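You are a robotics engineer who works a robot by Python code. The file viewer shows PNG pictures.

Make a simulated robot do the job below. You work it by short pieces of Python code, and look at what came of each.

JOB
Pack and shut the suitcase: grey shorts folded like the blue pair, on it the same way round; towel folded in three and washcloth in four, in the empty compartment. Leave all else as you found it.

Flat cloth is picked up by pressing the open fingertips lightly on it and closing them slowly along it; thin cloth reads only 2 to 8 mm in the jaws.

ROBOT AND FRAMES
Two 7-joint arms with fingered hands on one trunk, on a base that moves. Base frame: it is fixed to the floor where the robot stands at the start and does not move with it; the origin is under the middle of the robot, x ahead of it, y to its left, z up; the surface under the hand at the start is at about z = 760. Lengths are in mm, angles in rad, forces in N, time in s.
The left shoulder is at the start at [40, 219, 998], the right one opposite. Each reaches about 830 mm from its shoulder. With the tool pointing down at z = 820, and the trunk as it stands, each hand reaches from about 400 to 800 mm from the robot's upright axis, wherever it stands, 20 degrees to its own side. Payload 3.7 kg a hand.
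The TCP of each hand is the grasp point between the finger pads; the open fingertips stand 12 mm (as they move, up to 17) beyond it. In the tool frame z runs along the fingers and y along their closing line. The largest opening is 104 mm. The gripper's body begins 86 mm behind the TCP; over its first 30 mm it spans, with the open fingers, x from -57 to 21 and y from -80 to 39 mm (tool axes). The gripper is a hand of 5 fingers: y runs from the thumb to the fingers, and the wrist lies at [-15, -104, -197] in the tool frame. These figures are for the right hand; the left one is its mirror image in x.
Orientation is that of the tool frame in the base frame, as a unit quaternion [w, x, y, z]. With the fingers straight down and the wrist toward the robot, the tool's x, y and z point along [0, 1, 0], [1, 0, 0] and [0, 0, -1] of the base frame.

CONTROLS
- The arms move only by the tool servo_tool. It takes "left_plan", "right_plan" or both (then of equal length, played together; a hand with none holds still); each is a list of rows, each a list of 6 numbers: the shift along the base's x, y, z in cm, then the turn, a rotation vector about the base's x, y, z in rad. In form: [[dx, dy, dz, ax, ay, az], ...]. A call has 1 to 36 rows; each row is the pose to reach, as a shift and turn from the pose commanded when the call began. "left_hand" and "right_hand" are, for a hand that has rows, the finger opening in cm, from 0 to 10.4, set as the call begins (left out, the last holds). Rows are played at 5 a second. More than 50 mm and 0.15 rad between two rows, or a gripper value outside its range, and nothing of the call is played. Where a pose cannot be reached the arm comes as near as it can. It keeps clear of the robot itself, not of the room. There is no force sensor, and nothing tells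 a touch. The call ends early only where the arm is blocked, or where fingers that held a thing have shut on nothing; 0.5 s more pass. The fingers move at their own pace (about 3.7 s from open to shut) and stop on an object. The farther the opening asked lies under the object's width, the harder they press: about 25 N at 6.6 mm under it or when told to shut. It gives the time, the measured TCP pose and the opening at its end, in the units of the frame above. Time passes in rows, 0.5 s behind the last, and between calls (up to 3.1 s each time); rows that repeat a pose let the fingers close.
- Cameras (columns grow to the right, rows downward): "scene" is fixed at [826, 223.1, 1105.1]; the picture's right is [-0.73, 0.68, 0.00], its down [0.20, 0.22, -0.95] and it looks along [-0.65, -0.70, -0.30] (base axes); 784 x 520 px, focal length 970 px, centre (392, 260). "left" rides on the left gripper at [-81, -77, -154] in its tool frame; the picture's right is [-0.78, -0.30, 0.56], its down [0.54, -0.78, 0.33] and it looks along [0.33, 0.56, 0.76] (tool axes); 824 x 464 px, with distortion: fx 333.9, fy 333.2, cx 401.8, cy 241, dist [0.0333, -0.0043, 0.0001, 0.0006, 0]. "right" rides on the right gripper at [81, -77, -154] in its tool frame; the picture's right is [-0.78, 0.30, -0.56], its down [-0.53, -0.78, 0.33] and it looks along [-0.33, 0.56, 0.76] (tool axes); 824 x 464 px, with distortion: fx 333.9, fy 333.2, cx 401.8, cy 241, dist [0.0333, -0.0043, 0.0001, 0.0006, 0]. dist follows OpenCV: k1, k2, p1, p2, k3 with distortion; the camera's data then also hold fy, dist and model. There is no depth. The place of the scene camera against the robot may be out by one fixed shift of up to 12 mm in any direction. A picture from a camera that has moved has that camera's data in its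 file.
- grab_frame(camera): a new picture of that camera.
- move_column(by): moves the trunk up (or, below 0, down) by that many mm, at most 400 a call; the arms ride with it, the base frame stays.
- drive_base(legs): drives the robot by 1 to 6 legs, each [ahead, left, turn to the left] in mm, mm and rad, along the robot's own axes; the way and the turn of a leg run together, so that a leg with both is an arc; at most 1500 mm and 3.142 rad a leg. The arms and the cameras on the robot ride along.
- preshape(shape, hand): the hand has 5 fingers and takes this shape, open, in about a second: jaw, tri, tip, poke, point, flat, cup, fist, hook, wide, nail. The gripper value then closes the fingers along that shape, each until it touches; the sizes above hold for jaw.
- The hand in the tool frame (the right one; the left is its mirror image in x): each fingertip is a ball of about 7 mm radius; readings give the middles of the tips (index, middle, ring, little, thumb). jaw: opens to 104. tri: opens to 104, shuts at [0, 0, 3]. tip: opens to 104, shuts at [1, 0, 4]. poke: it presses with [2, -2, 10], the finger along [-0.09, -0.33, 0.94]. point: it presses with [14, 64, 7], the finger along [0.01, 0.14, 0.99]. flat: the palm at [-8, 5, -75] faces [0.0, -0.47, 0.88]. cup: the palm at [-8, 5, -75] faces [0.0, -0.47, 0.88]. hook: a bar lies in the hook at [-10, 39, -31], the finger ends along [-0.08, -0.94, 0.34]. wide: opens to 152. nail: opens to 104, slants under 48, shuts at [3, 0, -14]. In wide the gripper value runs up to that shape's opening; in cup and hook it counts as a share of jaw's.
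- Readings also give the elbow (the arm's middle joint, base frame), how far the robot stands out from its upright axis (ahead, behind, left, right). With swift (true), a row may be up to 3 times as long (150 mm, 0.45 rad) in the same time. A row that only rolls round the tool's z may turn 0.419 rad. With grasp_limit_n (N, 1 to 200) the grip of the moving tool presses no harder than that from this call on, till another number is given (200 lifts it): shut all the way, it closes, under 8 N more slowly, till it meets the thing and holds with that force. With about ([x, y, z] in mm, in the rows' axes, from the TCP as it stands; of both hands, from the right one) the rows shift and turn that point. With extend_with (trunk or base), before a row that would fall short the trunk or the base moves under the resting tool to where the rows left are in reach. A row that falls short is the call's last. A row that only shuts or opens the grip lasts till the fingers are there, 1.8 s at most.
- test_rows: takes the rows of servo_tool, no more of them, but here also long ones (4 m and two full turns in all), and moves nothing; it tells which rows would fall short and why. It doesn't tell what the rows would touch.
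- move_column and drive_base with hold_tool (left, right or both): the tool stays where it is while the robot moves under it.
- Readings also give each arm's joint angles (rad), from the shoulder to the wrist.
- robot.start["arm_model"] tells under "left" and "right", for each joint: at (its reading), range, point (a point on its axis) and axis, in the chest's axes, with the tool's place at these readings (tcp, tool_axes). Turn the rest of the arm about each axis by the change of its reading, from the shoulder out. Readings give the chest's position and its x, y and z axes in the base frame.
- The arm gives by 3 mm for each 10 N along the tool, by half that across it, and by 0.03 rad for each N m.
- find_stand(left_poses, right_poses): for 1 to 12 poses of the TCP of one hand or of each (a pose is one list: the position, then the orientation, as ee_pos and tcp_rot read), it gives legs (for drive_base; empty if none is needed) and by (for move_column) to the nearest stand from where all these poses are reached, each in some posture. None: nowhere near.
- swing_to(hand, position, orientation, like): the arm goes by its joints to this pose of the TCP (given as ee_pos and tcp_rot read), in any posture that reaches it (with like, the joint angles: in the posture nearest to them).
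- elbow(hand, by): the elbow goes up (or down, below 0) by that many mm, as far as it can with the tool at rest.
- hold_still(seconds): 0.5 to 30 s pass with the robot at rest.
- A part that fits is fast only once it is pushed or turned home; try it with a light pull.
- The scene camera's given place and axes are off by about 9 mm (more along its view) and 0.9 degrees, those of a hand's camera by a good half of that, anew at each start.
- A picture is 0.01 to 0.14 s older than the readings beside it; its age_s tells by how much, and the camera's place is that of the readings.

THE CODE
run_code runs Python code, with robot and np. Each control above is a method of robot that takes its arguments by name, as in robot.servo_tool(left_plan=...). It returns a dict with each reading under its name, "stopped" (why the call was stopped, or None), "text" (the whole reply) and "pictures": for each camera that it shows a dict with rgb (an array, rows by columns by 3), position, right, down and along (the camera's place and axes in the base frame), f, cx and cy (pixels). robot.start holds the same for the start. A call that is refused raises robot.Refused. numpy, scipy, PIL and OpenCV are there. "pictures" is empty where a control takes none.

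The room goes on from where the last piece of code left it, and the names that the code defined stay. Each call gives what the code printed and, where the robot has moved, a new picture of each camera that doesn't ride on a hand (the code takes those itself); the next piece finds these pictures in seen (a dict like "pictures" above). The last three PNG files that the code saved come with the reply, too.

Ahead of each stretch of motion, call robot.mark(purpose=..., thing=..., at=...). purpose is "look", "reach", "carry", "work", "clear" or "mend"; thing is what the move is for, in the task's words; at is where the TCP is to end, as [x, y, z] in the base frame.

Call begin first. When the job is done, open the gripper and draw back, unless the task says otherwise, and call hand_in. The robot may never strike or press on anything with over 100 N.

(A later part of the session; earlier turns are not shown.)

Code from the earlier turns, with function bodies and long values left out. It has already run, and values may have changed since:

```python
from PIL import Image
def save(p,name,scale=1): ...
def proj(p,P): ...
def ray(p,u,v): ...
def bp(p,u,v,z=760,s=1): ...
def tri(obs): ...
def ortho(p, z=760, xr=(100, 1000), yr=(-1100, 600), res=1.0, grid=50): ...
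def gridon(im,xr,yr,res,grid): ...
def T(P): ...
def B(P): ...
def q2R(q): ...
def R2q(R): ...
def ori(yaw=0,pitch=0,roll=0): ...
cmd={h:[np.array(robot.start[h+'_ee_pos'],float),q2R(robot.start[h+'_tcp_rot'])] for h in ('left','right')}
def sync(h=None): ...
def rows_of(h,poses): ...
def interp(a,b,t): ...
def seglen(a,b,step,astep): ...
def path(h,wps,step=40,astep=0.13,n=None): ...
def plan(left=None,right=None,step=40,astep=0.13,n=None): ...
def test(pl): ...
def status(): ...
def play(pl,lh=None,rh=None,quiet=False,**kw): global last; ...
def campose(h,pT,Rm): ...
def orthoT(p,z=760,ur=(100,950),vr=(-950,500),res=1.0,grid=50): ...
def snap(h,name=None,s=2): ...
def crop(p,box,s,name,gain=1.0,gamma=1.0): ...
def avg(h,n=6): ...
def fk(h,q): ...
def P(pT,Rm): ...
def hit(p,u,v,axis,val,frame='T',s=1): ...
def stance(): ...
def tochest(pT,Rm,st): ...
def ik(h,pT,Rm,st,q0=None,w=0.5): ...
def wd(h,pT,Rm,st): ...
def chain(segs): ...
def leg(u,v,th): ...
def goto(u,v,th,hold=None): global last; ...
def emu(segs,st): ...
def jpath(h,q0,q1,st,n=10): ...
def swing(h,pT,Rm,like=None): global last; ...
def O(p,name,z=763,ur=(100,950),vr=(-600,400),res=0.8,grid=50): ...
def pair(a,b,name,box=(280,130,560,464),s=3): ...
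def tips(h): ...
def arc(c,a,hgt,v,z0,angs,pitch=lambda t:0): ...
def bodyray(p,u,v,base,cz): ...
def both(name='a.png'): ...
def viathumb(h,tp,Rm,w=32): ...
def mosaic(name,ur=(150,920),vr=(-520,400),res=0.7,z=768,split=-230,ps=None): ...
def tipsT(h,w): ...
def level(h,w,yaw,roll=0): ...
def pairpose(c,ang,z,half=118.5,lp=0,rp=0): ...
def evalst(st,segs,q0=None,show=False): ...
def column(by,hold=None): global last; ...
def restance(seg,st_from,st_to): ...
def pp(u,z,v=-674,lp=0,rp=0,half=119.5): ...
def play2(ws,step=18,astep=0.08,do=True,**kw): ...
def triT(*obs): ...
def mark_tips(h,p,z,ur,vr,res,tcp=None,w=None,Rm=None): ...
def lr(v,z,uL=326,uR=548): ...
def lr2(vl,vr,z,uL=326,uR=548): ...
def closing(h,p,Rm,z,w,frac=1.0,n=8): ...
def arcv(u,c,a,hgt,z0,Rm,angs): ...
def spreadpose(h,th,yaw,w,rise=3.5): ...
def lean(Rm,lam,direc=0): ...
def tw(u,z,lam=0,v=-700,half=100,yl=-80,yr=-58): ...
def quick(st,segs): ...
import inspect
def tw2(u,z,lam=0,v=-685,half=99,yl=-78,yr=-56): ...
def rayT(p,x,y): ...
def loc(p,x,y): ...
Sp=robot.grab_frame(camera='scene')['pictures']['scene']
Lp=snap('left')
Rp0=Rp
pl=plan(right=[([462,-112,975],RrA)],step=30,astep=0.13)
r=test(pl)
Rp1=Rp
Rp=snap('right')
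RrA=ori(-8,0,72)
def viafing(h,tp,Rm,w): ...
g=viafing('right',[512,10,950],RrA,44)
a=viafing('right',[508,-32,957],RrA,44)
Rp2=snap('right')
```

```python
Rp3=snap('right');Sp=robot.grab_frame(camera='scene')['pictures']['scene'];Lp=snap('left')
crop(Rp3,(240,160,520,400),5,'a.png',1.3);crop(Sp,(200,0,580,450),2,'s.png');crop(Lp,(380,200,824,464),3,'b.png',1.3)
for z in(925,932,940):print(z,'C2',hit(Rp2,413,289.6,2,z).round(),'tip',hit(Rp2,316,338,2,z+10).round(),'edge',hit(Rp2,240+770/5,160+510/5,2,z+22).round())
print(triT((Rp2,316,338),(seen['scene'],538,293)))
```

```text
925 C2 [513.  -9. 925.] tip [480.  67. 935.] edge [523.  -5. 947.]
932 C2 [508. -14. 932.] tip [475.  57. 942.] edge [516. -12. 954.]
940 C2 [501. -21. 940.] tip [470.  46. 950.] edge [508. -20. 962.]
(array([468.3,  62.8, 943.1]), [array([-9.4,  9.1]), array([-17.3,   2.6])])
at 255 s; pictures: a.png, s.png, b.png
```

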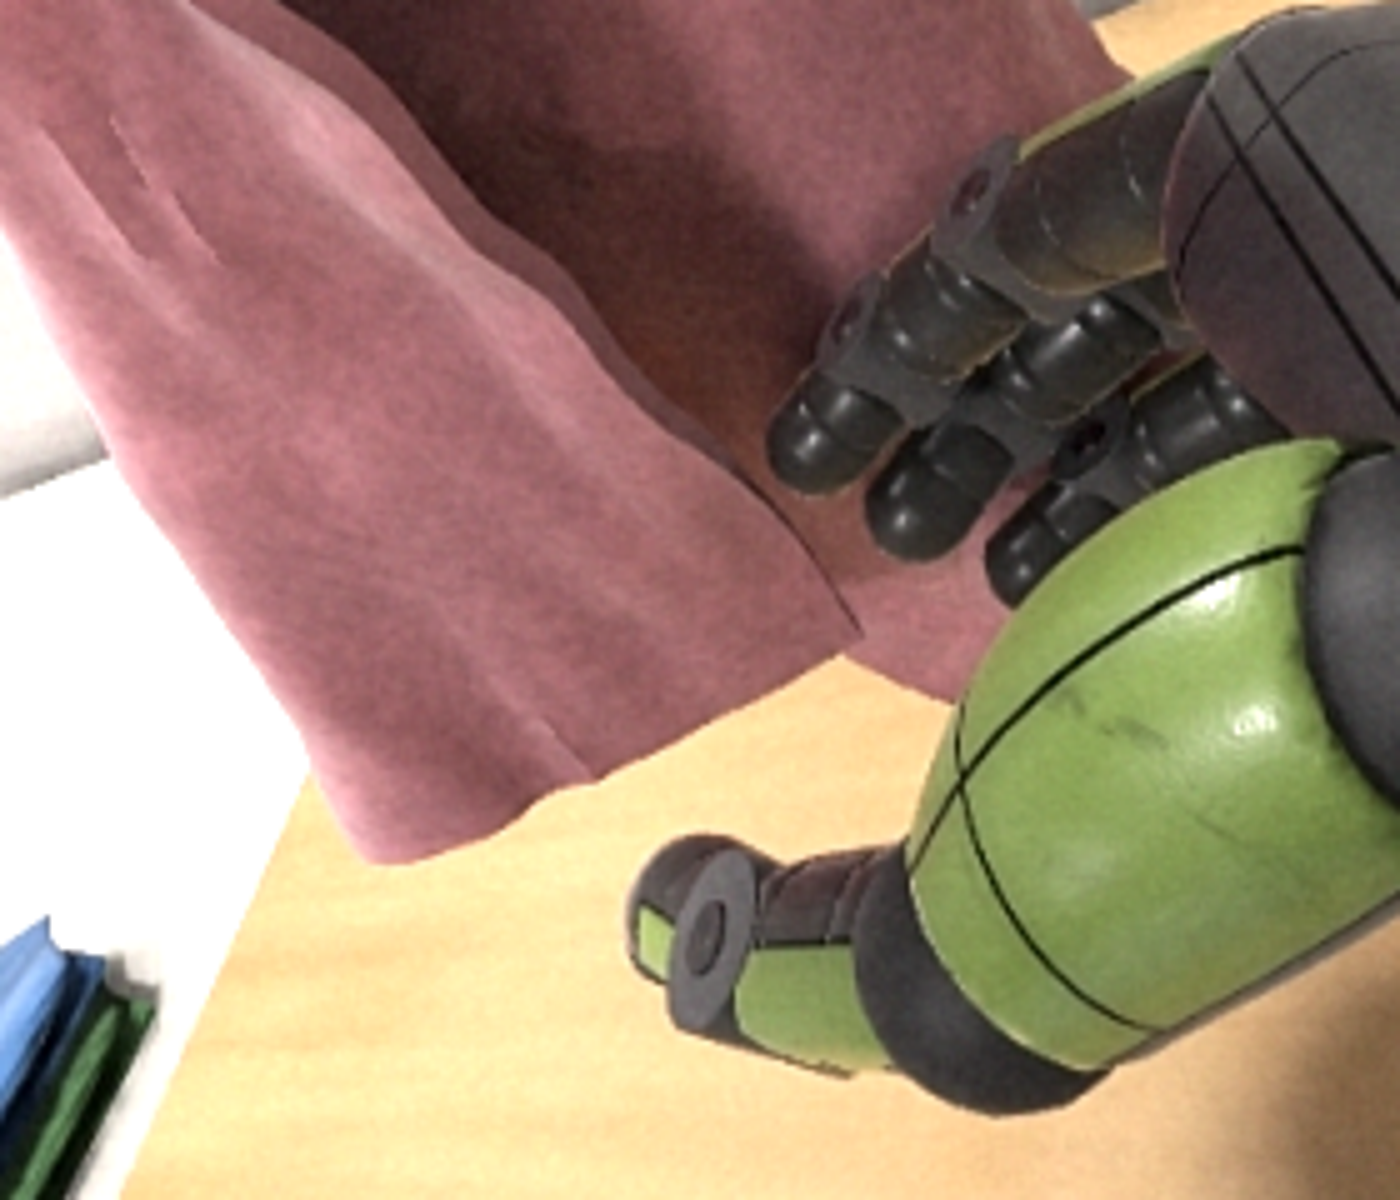

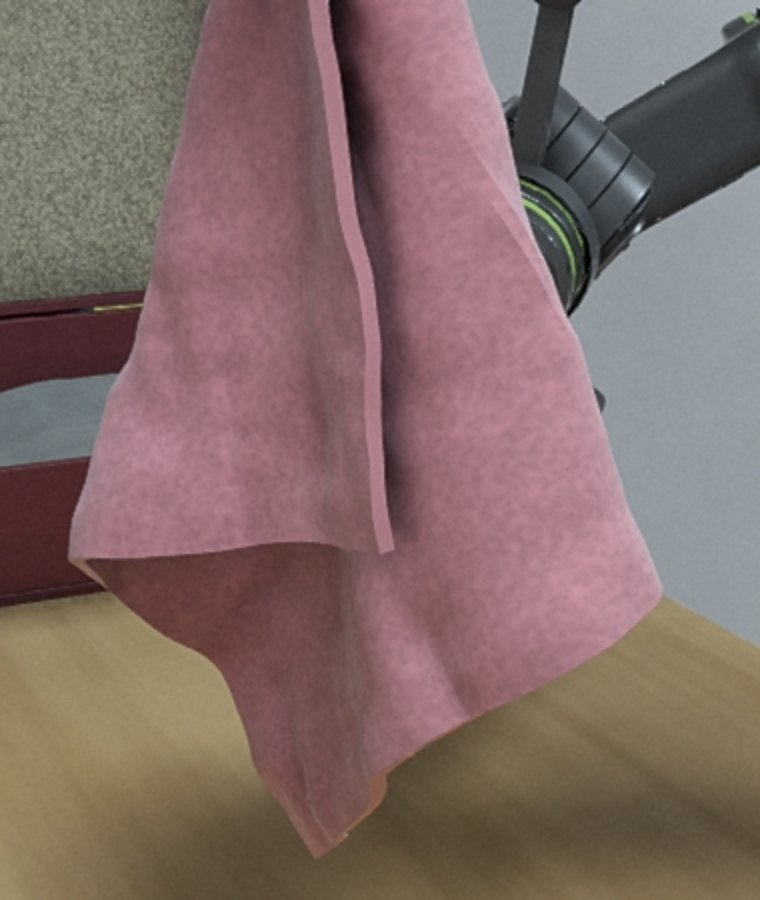

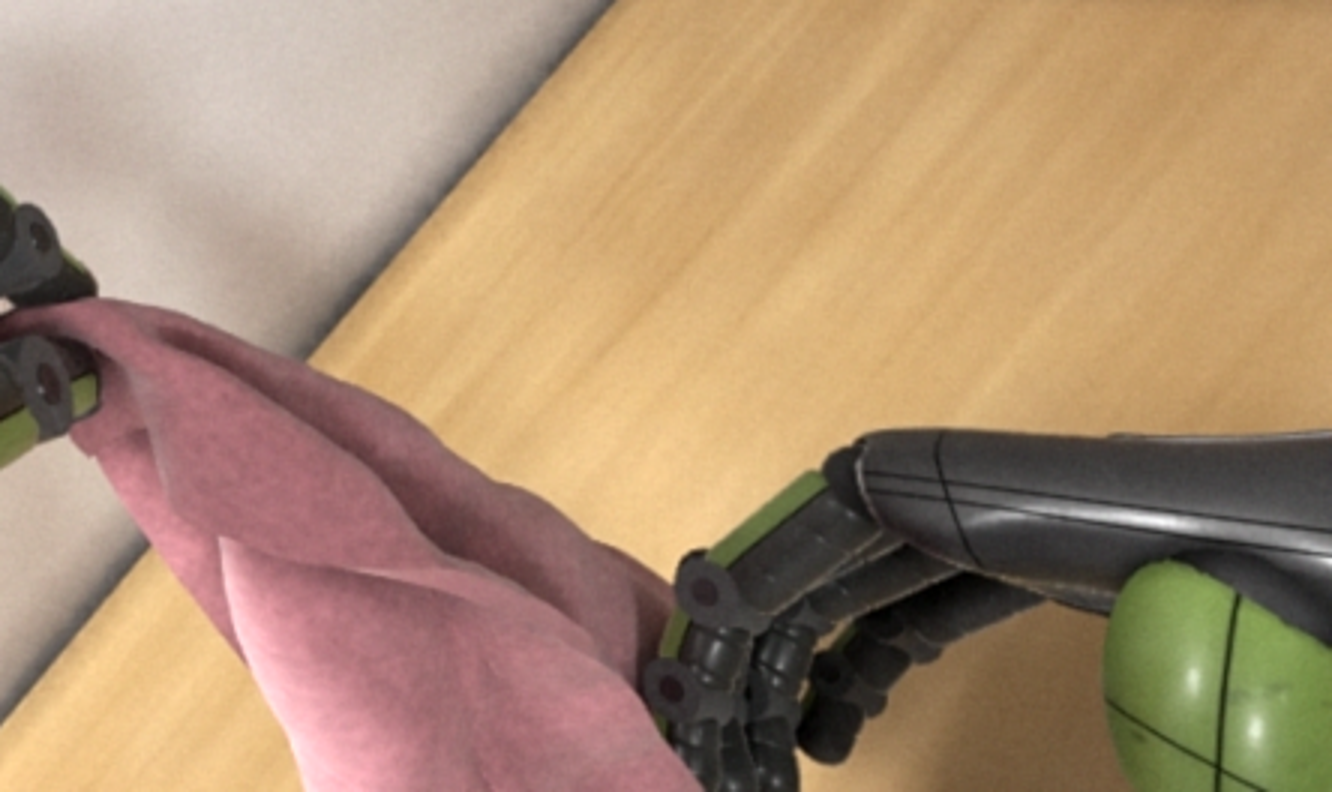

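```python
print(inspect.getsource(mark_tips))
edgeR=np.array([(130,-30),(270,50),(400,150),(470,240),(550,295),(640,405),(720,470),(790,540),(860,635)],float)/5+[240,160]
tt=np.linspace(0,len(edgeR)-1,200);ER=np.c_[np.interp(tt,range(len(edgeR)),edgeR[:,0]),np.interp(tt,range(len(edgeR)),edgeR[:,1])]
for q in [(440,555),(520,590),(590,640),(650,715),(700,790)]:
    x,y=380+q[0]/3,200+q[1]/3
    res=[(np.abs(np.concatenate(r)).sum(),X,e_) for e_ in ER for X,r in [triT((Lp,x,y),(Rp3,*e_))]]
    b=min(res,key=lambda t:t[0]);print(q,round(b[0],1),b[1].round(),b[2].round())
im=Image.fromarray(Lp['rgb']).resize((824*2,464*2),Image.BICUBIC)
from PIL import ImageDraw
d=ImageDraw.Draw(im)
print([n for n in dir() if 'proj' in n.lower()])
```

```text
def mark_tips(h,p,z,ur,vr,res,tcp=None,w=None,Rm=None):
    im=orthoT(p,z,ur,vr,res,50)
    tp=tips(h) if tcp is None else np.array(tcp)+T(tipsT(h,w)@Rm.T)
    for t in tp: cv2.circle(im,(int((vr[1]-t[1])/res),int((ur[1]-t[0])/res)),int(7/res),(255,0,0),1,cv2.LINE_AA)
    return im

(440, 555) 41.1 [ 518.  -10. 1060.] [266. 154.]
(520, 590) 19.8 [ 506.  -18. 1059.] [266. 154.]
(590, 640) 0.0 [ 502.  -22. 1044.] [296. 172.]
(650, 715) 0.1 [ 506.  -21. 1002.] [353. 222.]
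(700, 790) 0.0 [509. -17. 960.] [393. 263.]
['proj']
at 255 s; pictures: none, as the robot has not moved
```

```python
RrA=ori(-22,0,72)
a=viafing('right',[524,-28,952],RrA,44)
play(plan(right=[(a,RrA)],step=10,astep=0.06))
Rp2=snap('right');Lp=snap('left');crop(Rp2,(240,160,520,400),5,'a.png',1.3);crop(Lp,(380,200,824,464),3,'b.png',1.3)
print(tips('right').round())
```

```text
left T [ 540.4    0.7 1164.8] err [ 0.4  0.7 -0.2] ang 0.004 w 0.0 q [1.93, 0.85, -1.31, 1.71, 1.43, -1.03, 0.48] elb [ 230.6  307.9 1154. ]
right T [495.5 -20.3 952.8] err [ 0.1 -0.3 -0.3] ang 0.006 w 44.1 q [0.9, 0.27, -1.09, 1.98, 0.03, -1.11, 2.27] elb [ 264.5 -422.2  882.9]
t 256.8 stopped None base [-57.3, -123.0, -0.287] chest [-55.4, -122.4, 1069.0]
[[524. -25. 957.]
 [522. -31. 941.]
 [520. -39. 926.]
 [515. -55. 916.]
 [468.  -6. 952.]]
at 257 s; pictures: scene, a.png, b.png
```

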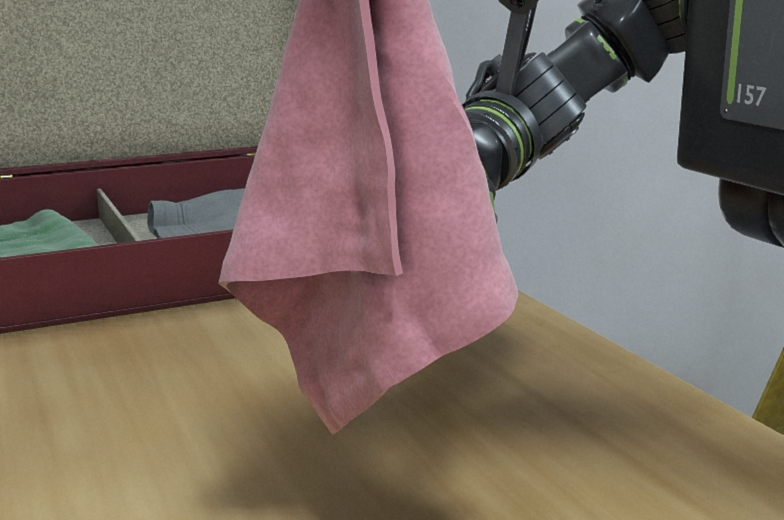

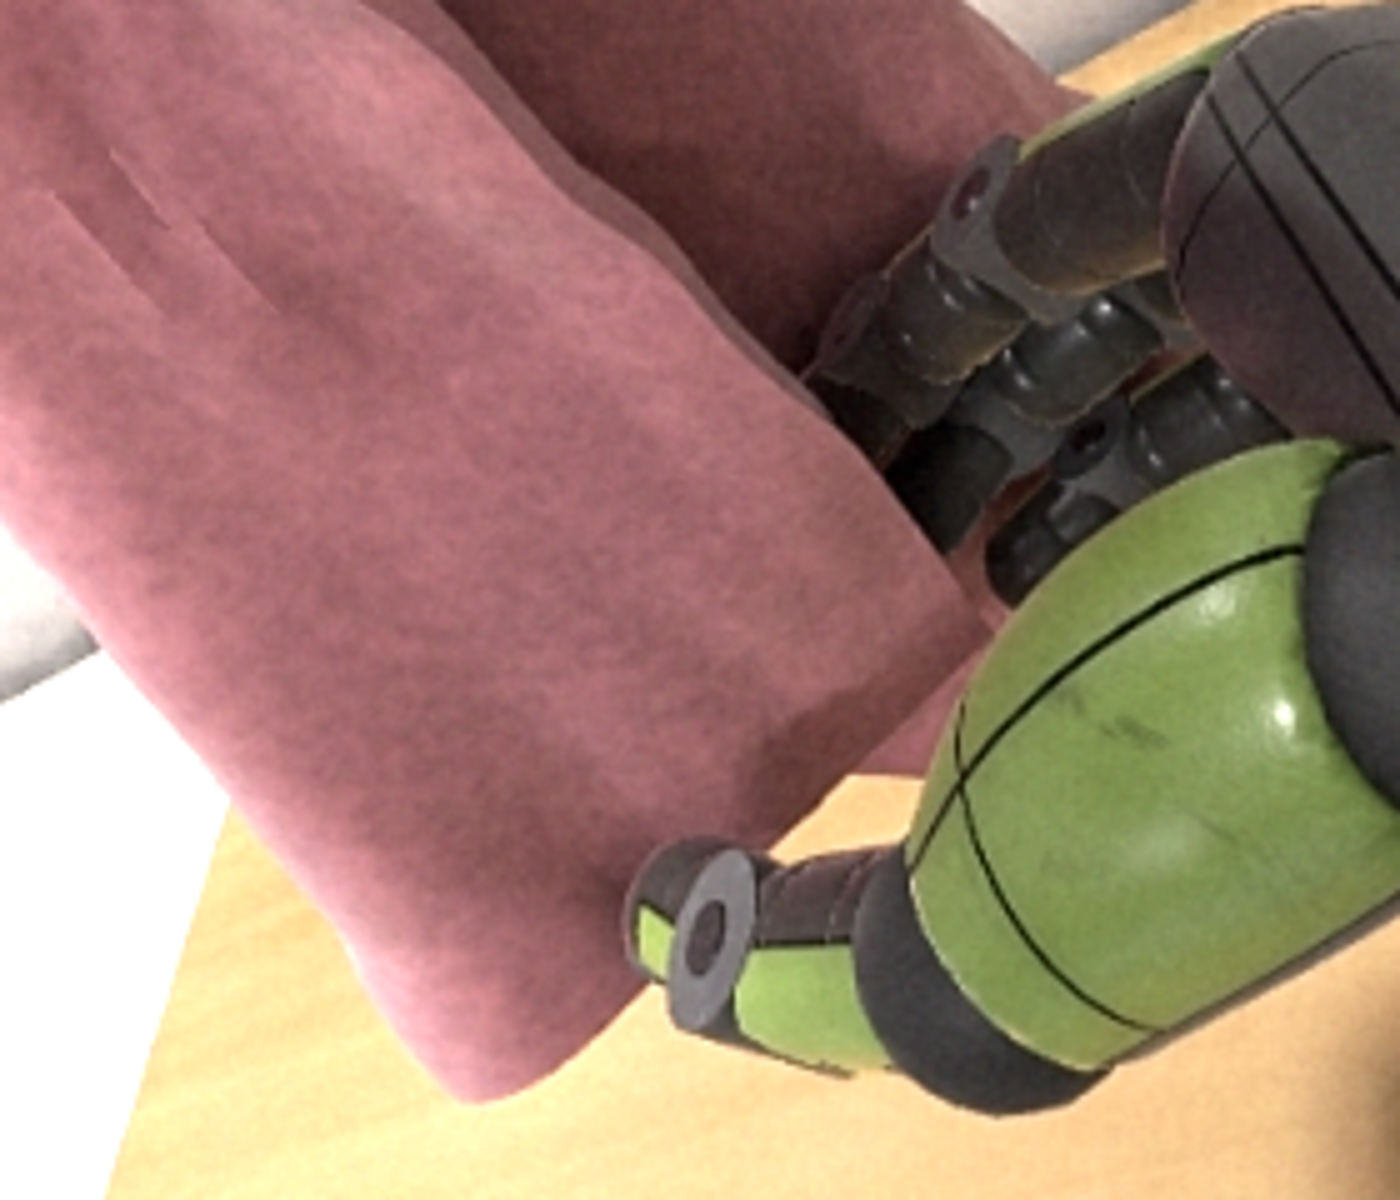

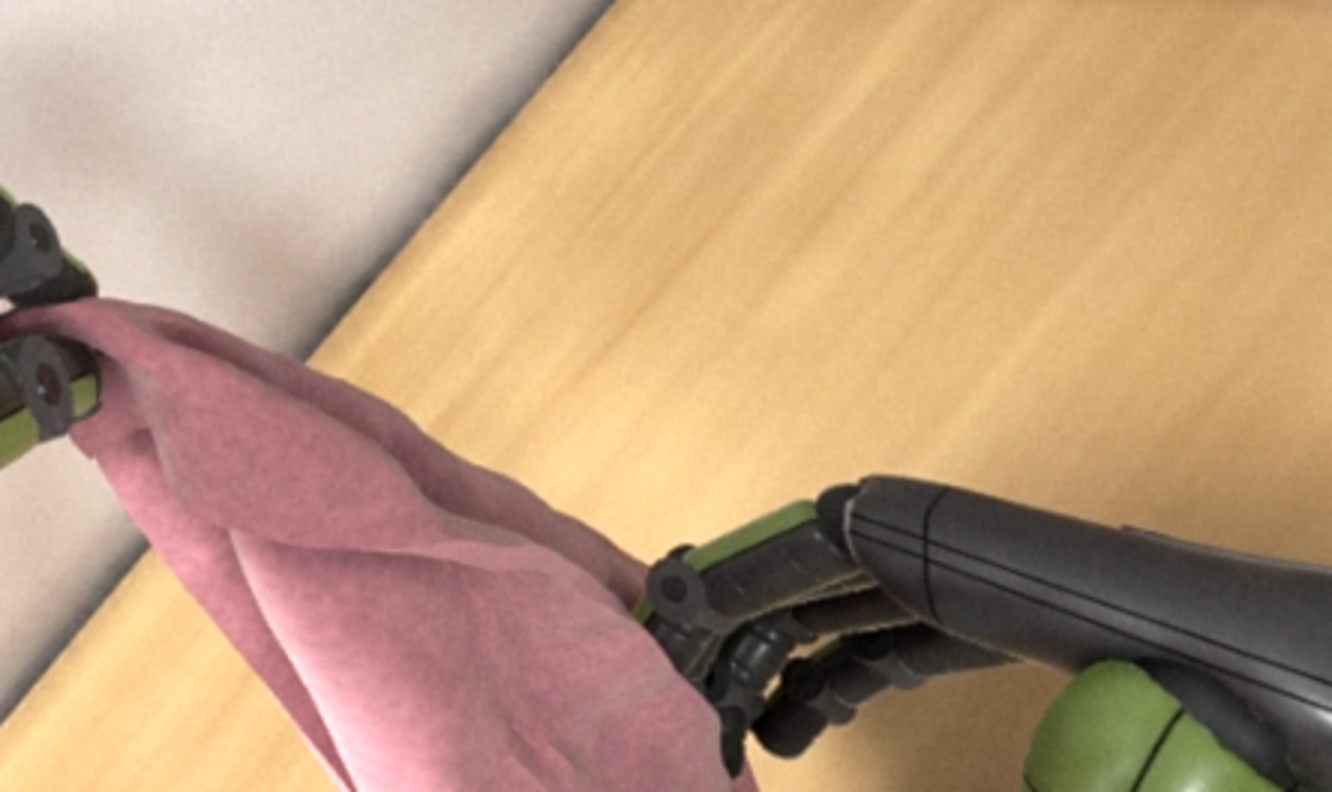

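```python
p=T(cmd['right'][0])+[-1,14,0]
play(plan(right=[(p,RrA)],step=7),quiet=True)
Rp2=snap('right');crop(Rp2,(240,160,520,400),4,'b.png',1.3)
play({'right':[(B(p),RrA)]*8},rh=0)
Rp2=snap('right');crop(Rp2,(240,160,520,400),4,'a.png',1.3)
```

```text
left T [ 540.4    0.8 1164.8] err [ 0.4  0.8 -0.2] ang 0.004 w 0.0 q [1.93, 0.85, -1.31, 1.71, 1.43, -1.03, 0.48] elb [ 230.4  309.1 1154.1]
right T [494.3  -6.8 953.3] err [-0.1 -0.8  0.2] ang 0.007 w 0.0 q [0.91, 0.23, -1.11, 1.95, 0.02, -1.13, 2.28] elb [ 268.5 -410.6  885.1]
t 263.5 stopped None base [-57.3, -123.0, -0.287] chest [-55.1, -122.3, 1069.9]
at 264 s; pictures: scene, b.png, a.png
```

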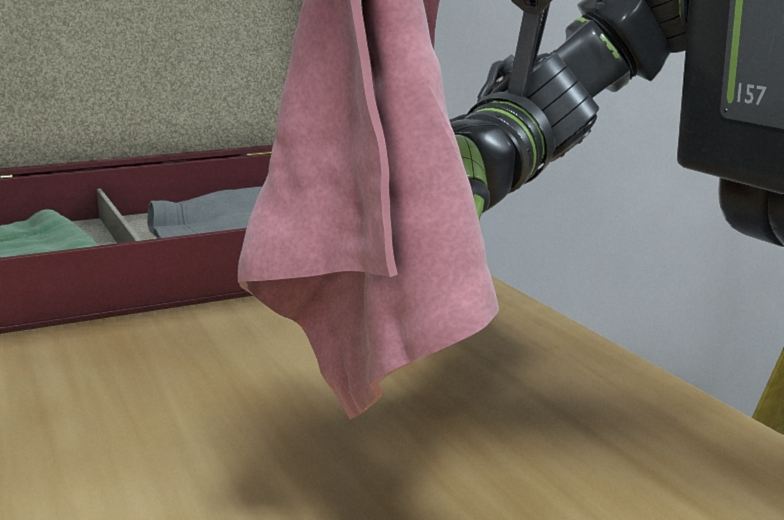

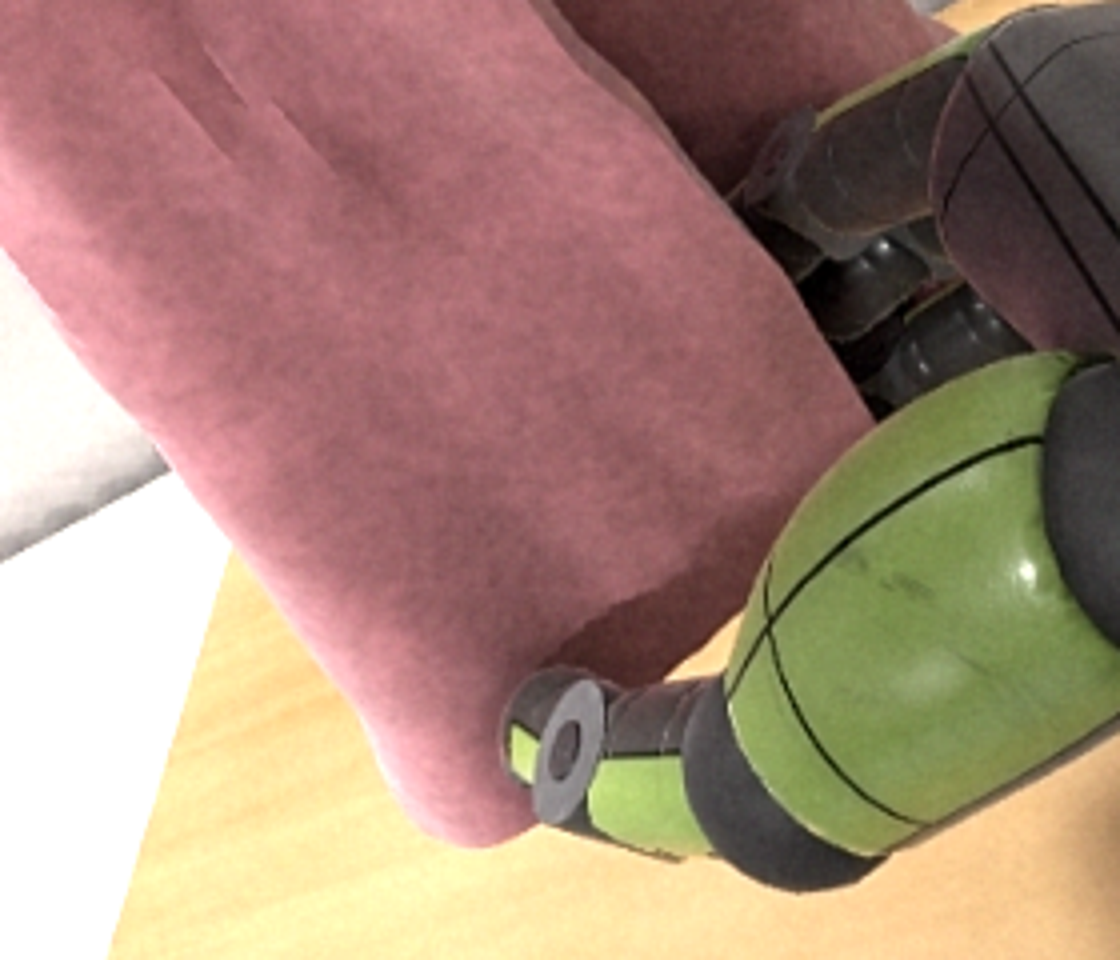

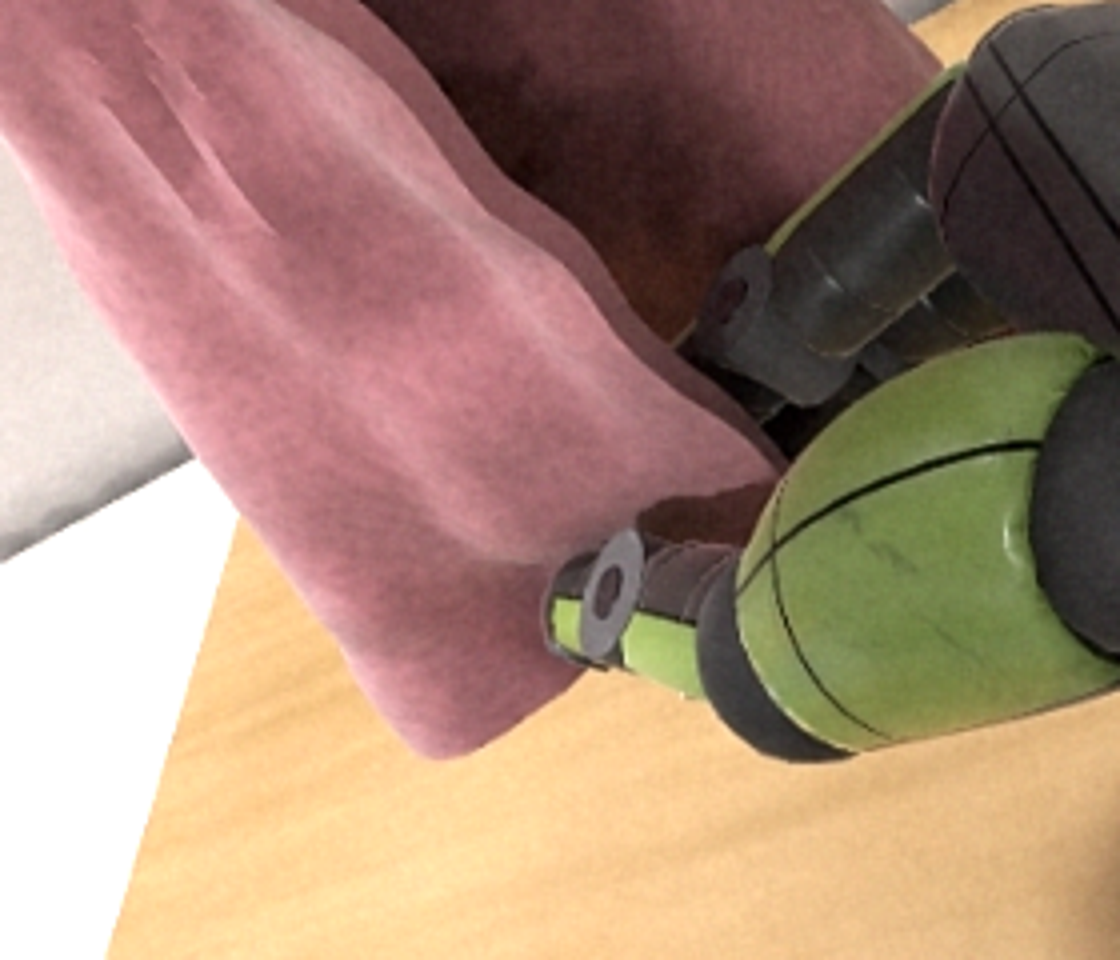

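```python
robot.mark(purpose='work',thing='washcloth',at=B([450,-225,1060]).tolist())
ws=[dict(left=([520,25,1150],ori(-22,22)),right=([480,-100,980],ori(-14,4,48))),
    dict(left=([485,20,1105],ori(-10,16)),right=([462,-185,1030],ori(-5,10,20))),
    dict(left=([450,8,1060],ori(0,12)),right=([450,-222,1060],ori(0,14,3)))]
print([round(np.linalg.norm(np.array(w['left'][0])-w['right'][0])) for w in ws]);evalst(stance(),ws,show=True)
pl=play2(ws,step=22,astep=0.09);print(len(pl['left']))
Lp=snap('left');Rp=snap('right');both('a.png')
```

```text
[215, 219, 230]
left [1.98, 0.88, -1.35, 1.79, 1.37, -1.17, 0.64] e 0.0 elb [ 219.1  317.7 1159.5] wd 414
left [2.0, 0.86, -1.41, 1.97, 1.26, -1.37, 0.99] e 0.0 elb [ 222.   312.9 1165. ] wd 373
left [1.99, 0.8, -1.47, 2.11, 1.21, -1.55, 1.3] e 0.0 elb [ 234.   300.2 1168. ] wd 336
right [1.17, 0.46, -1.03, 2.09, 0.56, -1.4, 1.92] e 0.0 elb [ 288.8 -478.1  965.9] wd 342
right [1.46, 0.55, -1.01, 2.09, 0.9, -1.71, 1.52] e 0.0 elb [ 294.6 -504.8 1052. ] wd 343
right [1.62, 0.57, -1.05, 2.1, 0.96, -1.84, 1.29] e 0.0 elb [ 292.2 -508.5 1094.6] wd 342
every row is in reach
left fingertips at the last pose, as now bent (base frame): [[434.0, -125.0, 1056.0], [436.0, -105.0, 1056.0], [442.0, -90.0, 1059.0], [446.0, -76.0, 1072.0], [422.0, -115.0, 1055.0]]
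right fingertips at the last pose, as now bent (base frame): [[377.0, -333.0, 1057.0], [371.0, -348.0, 1055.0], [363.0, -366.0, 1059.0], [358.0, -380.0, 1070.0], [361.0, -335.0, 1053.0]]
left T [ 450.1    8.1 1060.4] err [0.1 0.1 0.4] ang 0.005 w 0.0 q [2.01, 0.81, -1.48, 2.12, 1.21, -1.54, 1.31] elb [ 231.9  300.  1170.9]
right T [ 450.2 -222.8 1060.4] err [ 0.2 -0.8  0.4] ang 0.002 w 0.0 q [1.68, 0.59, -1.11, 2.1, 1.01, -1.8, 1.32] elb [ 287.2 -515.6 1109.1]
t 267.4 stopped None base [-57.3, -123.0, -0.287] chest [-55.8, -123.0, 1069.2]
14
at 268 s; pictures: scene, a.png
```

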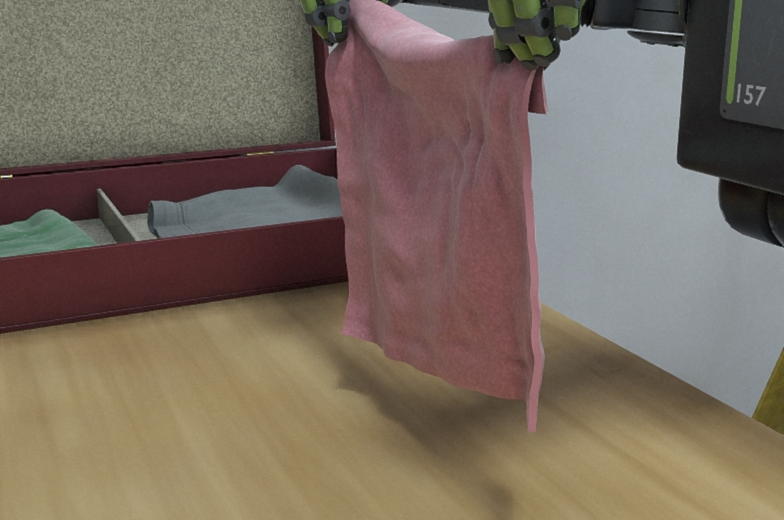

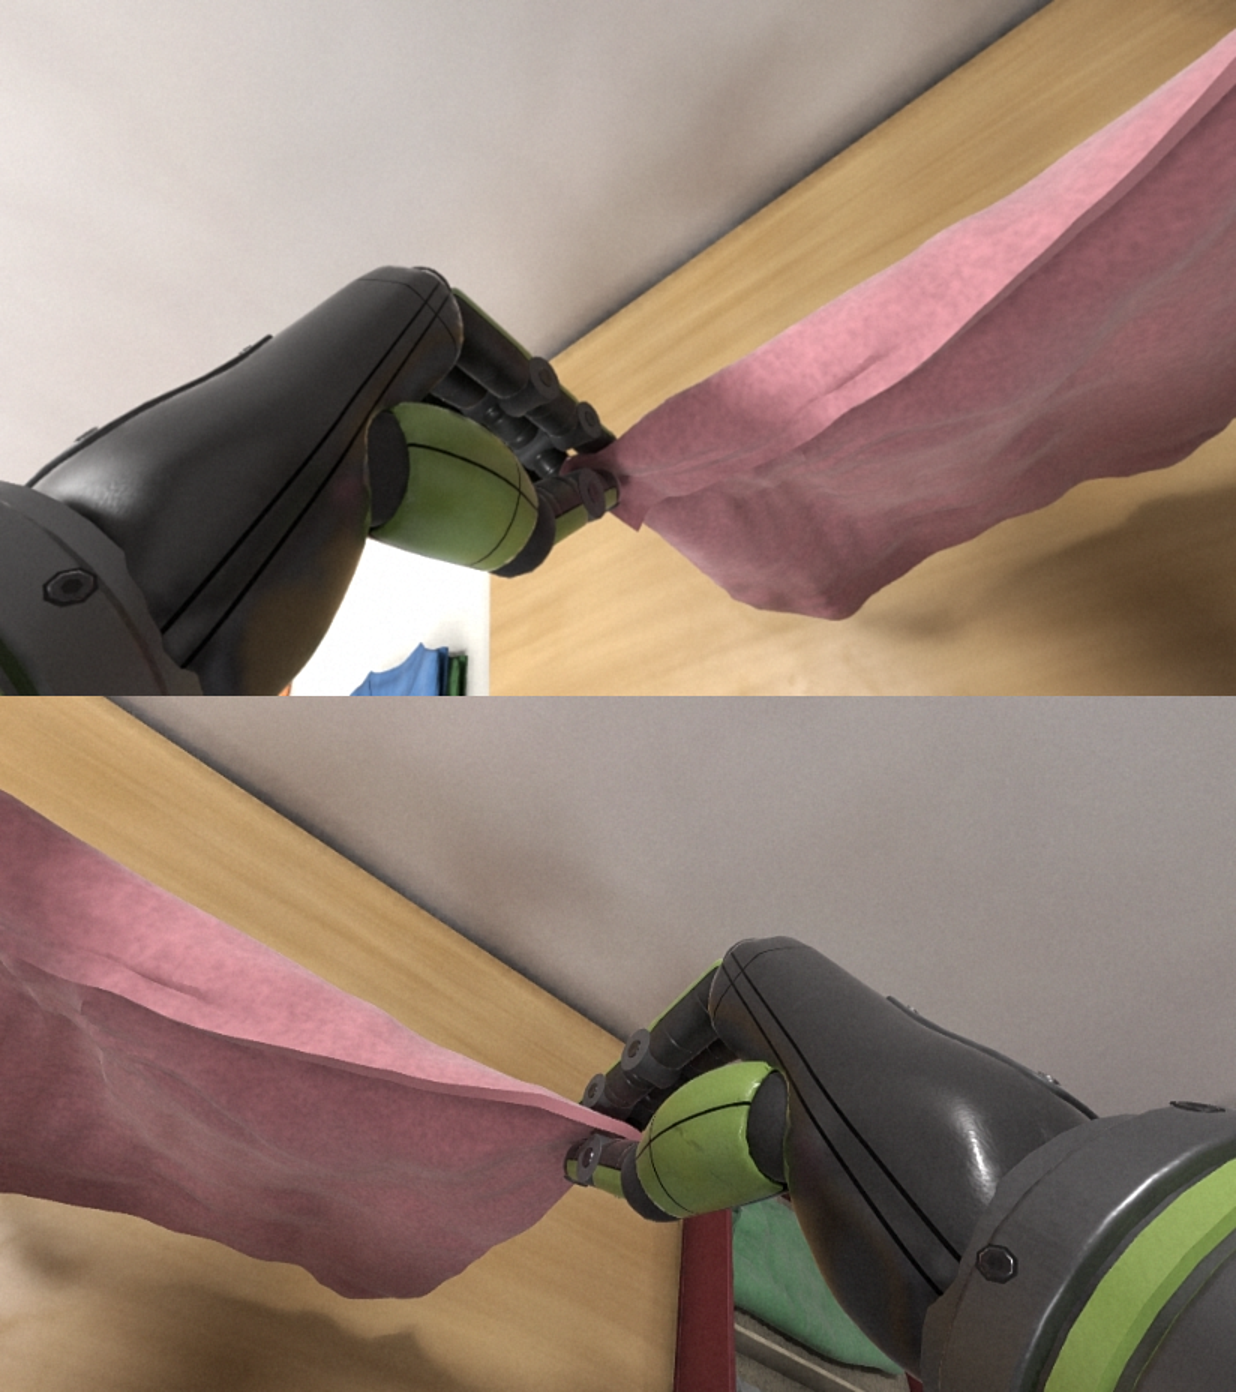

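```python
Sp=avg('scene',3);Lp=avg('left',3);Rp=avg('right',3)
crop(Sp,(290,0,610,460),3,'s.png',1.1);crop(Lp,(380,200,824,464),3,'a.png',1.3);crop(Rp,(0,200,460,464),3,'b.png',1.3)
```

```text
at 269 s; pictures: s.png, a.png, b.png
```

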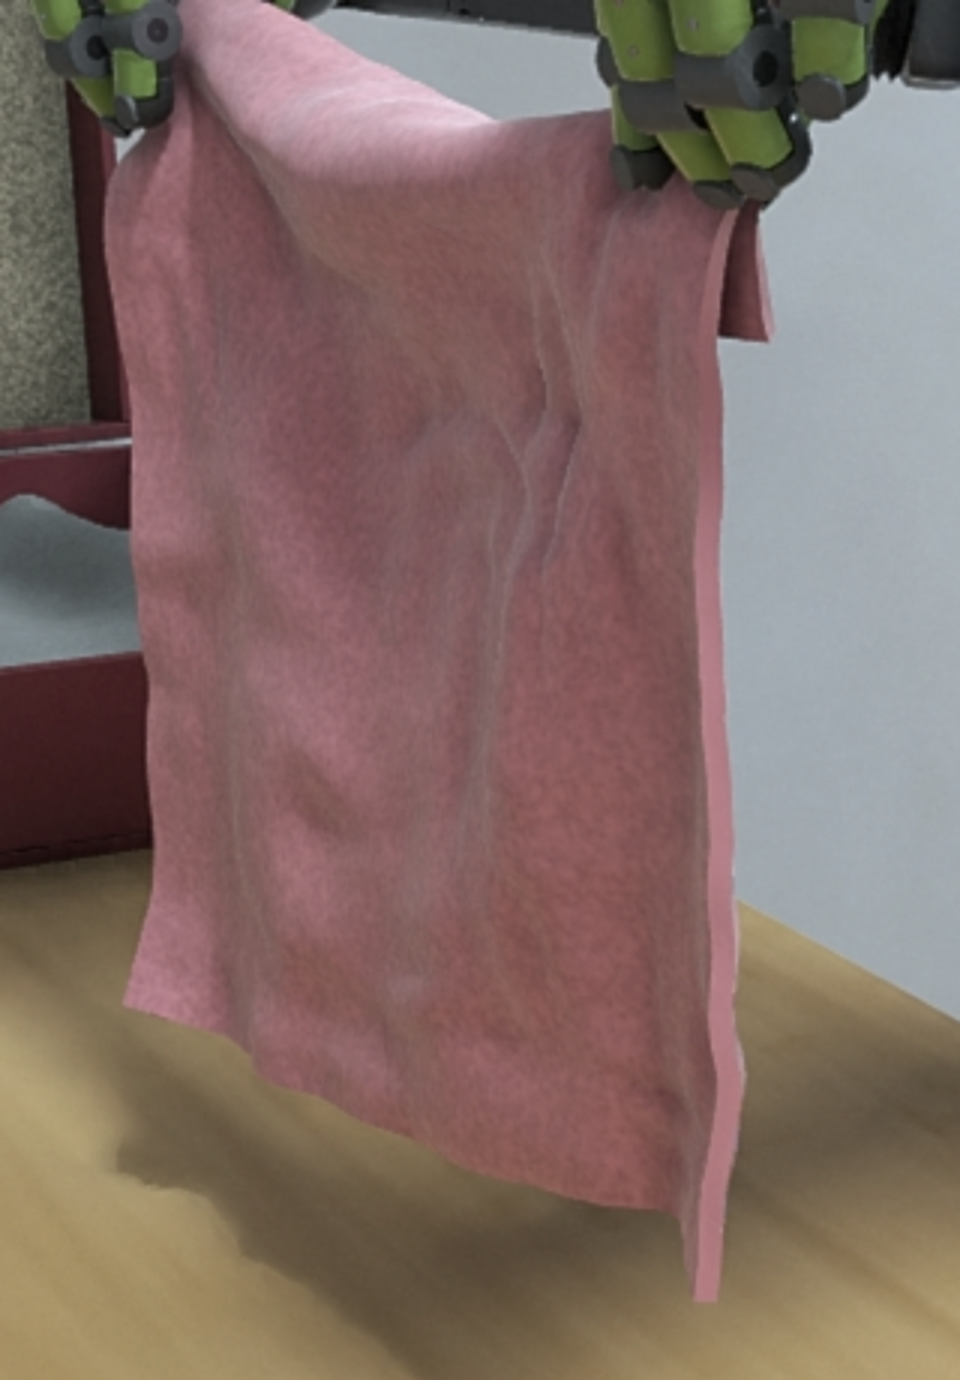

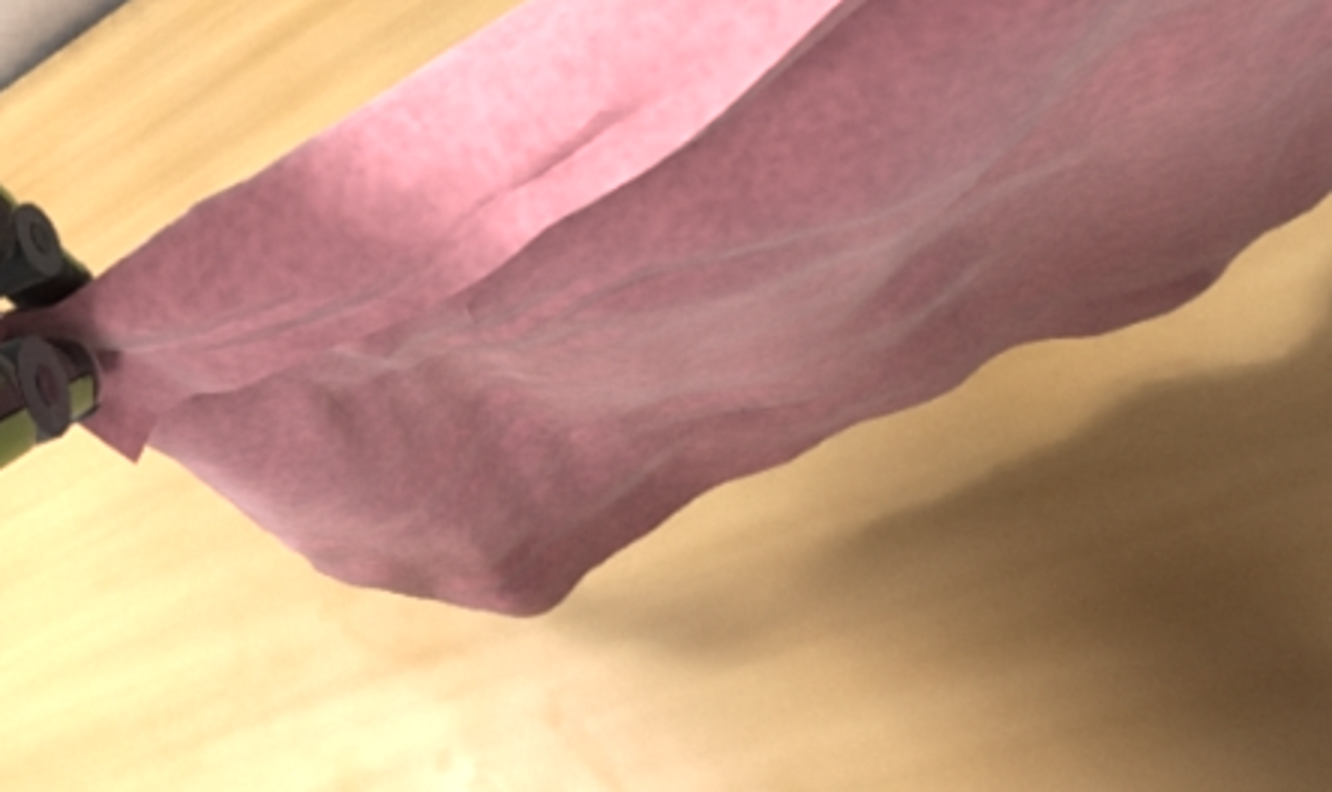

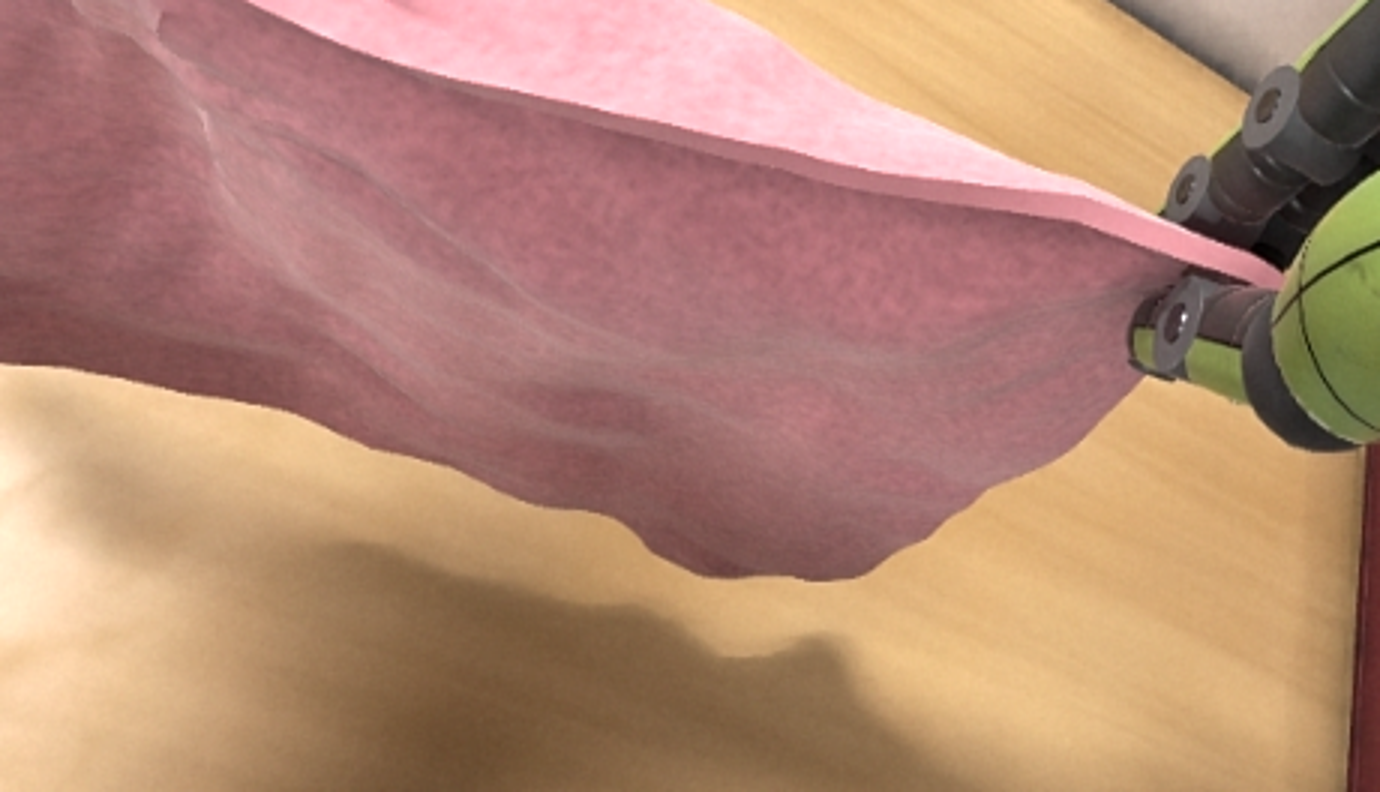

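```python
print('left bend',triT((Sp,290+680/3,1215/3),(Lp,380+545/3,200+612/3)))
print('right corner',triT((Sp,290+125/3,1003/3),(Rp,850/3,200+578/3)))
print('right bend',triT((Sp,290+258/3,1072/3),(Rp,700/3,200+573/3)))
print('C1 tip',triT((Sp,290+770/3,340/3),(Lp,380+135/3,200+460/3)))
for z in(800,810,820,830):print(z,'C4',hit(Sp,290+705/3,1300/3,2,z).round(),'C3',hit(Sp,290+125/3,1003/3,2,z).round())
print(tips('left').round(),tips('right').round())
print('scene sees left ring tip',[proj(Sp,B(t)) for t in tips('left')[:3]],[proj(Sp,B(t)) for t in tips('right')[:3]])
print((290+np.array([640,715,755])/3),np.array([170,195,185])/3,290+125/3,115/3)
```

```text
left bend (array([428. ,  -1.7, 846.9]), [array([-6.5, -1. ]), array([-0.5,  4.7])])
right corner (array([ 457.9, -228.6,  820.6]), [array([-11.2,  -4.7]), array([-8.6,  6.7])])
right bend (array([ 443.1, -182.4,  815.4]), [array([-14.3,  -4.8]), array([-12.2,   8.4])])
C1 tip (array([ 432.9,   22. , 1026.9]), [array([-7., -1.]), array([-1.4,  6.3])])
800 C4 [389. -40. 800.] C3 [ 434. -263.  800.]
810 C4 [400. -25. 810.] C3 [ 444. -240.  810.]
820 C4 [411.  -9. 820.] C3 [ 453. -217.  820.]
830 C4 [422.   7. 830.] C3 [ 463. -194.  830.]
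[[ 451.    2. 1057.]
 [ 448.   20. 1057.]
 [ 451.   36. 1060.]
 [ 449.   51. 1074.]
 [ 437.    7. 1056.]] [[ 455. -216. 1058.]
 [ 453. -232. 1055.]
 [ 450. -251. 1059.]
 [ 449. -266. 1070.]
 [ 439. -221. 1054.]]
scene sees left ring tip [array([491.4,  51.6]), array([514.9,  54.4]), array([529.5,  51.7])] [array([323.5,  25.6]), array([318.3,  28.3]), array([311.8,  20.8])]
[503.3 528.3 541.7] [56.7 65.  61.7] 331.6666666666667 38.333333333333336
at 269 s; pictures: none, as the robot has not moved
```

```python
vl,vr_=10,-228
def wc(ul,zl,ur,zr,pl_=5,pr=5,dv=0): return dict(left=([ul,vl+dv,zl],ori(0,pl_)),right=([ur,vr_-dv,zr],ori(0,pr,2)))
ws=[wc(440,975,440,1002,8,9),wc(475,935,475,960,4,4),wc(540,878,545,898,0,0),wc(595,822,608,838,0,0),wc(575,845,582,866,3,8),wc(530,850,525,872,5,18),wc(490,832,478,850,6,26)]
evalst(stance(),ws,show=False)
robot.mark(purpose='work',thing='washcloth',at=B([440,vr_,792]).tolist())
pl=play2(ws,step=20,astep=0.09);print(len(pl['left']))
Lp=snap('left');Rp=snap('right');both('a.png')
mosaic('m.png',ur=(340,680),vr=(-300,80),res=0.35,z=764,split=-110)
```

```text
every row is in reach
left fingertips at the last pose, as now bent (base frame): [[473.0, -133.0, 829.0], [475.0, -115.0, 829.0], [481.0, -100.0, 831.0], [486.0, -85.0, 844.0], [460.0, -124.0, 829.0]]
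right fingertips at the last pose, as now bent (base frame): [[403.0, -347.0, 848.0], [397.0, -362.0, 846.0], [388.0, -379.0, 849.0], [381.0, -393.0, 860.0], [388.0, -348.0, 841.0]]
left T [489.9  10.5 832.1] err [-0.1  0.5  0.1] ang 0.005 w 0.0 q [1.55, 0.8, -1.72, 2.05, 0.74, -1.26, 1.44] elb [ 258.3  295.4 1061.8]
right T [ 478.4 -228.8  849.5] err [ 0.4 -0.8 -0.5] ang 0.007 w 0.0 q [1.18, 0.68, -1.47, 2.21, 0.15, -1.51, 1.51] elb [ 255.5 -539.2  972. ]
t 274.2 stopped None base [-57.3, -123.0, -0.287] chest [-55.5, -123.2, 1068.8]
23
at 274 s; pictures: scene, a.png, m.png
```

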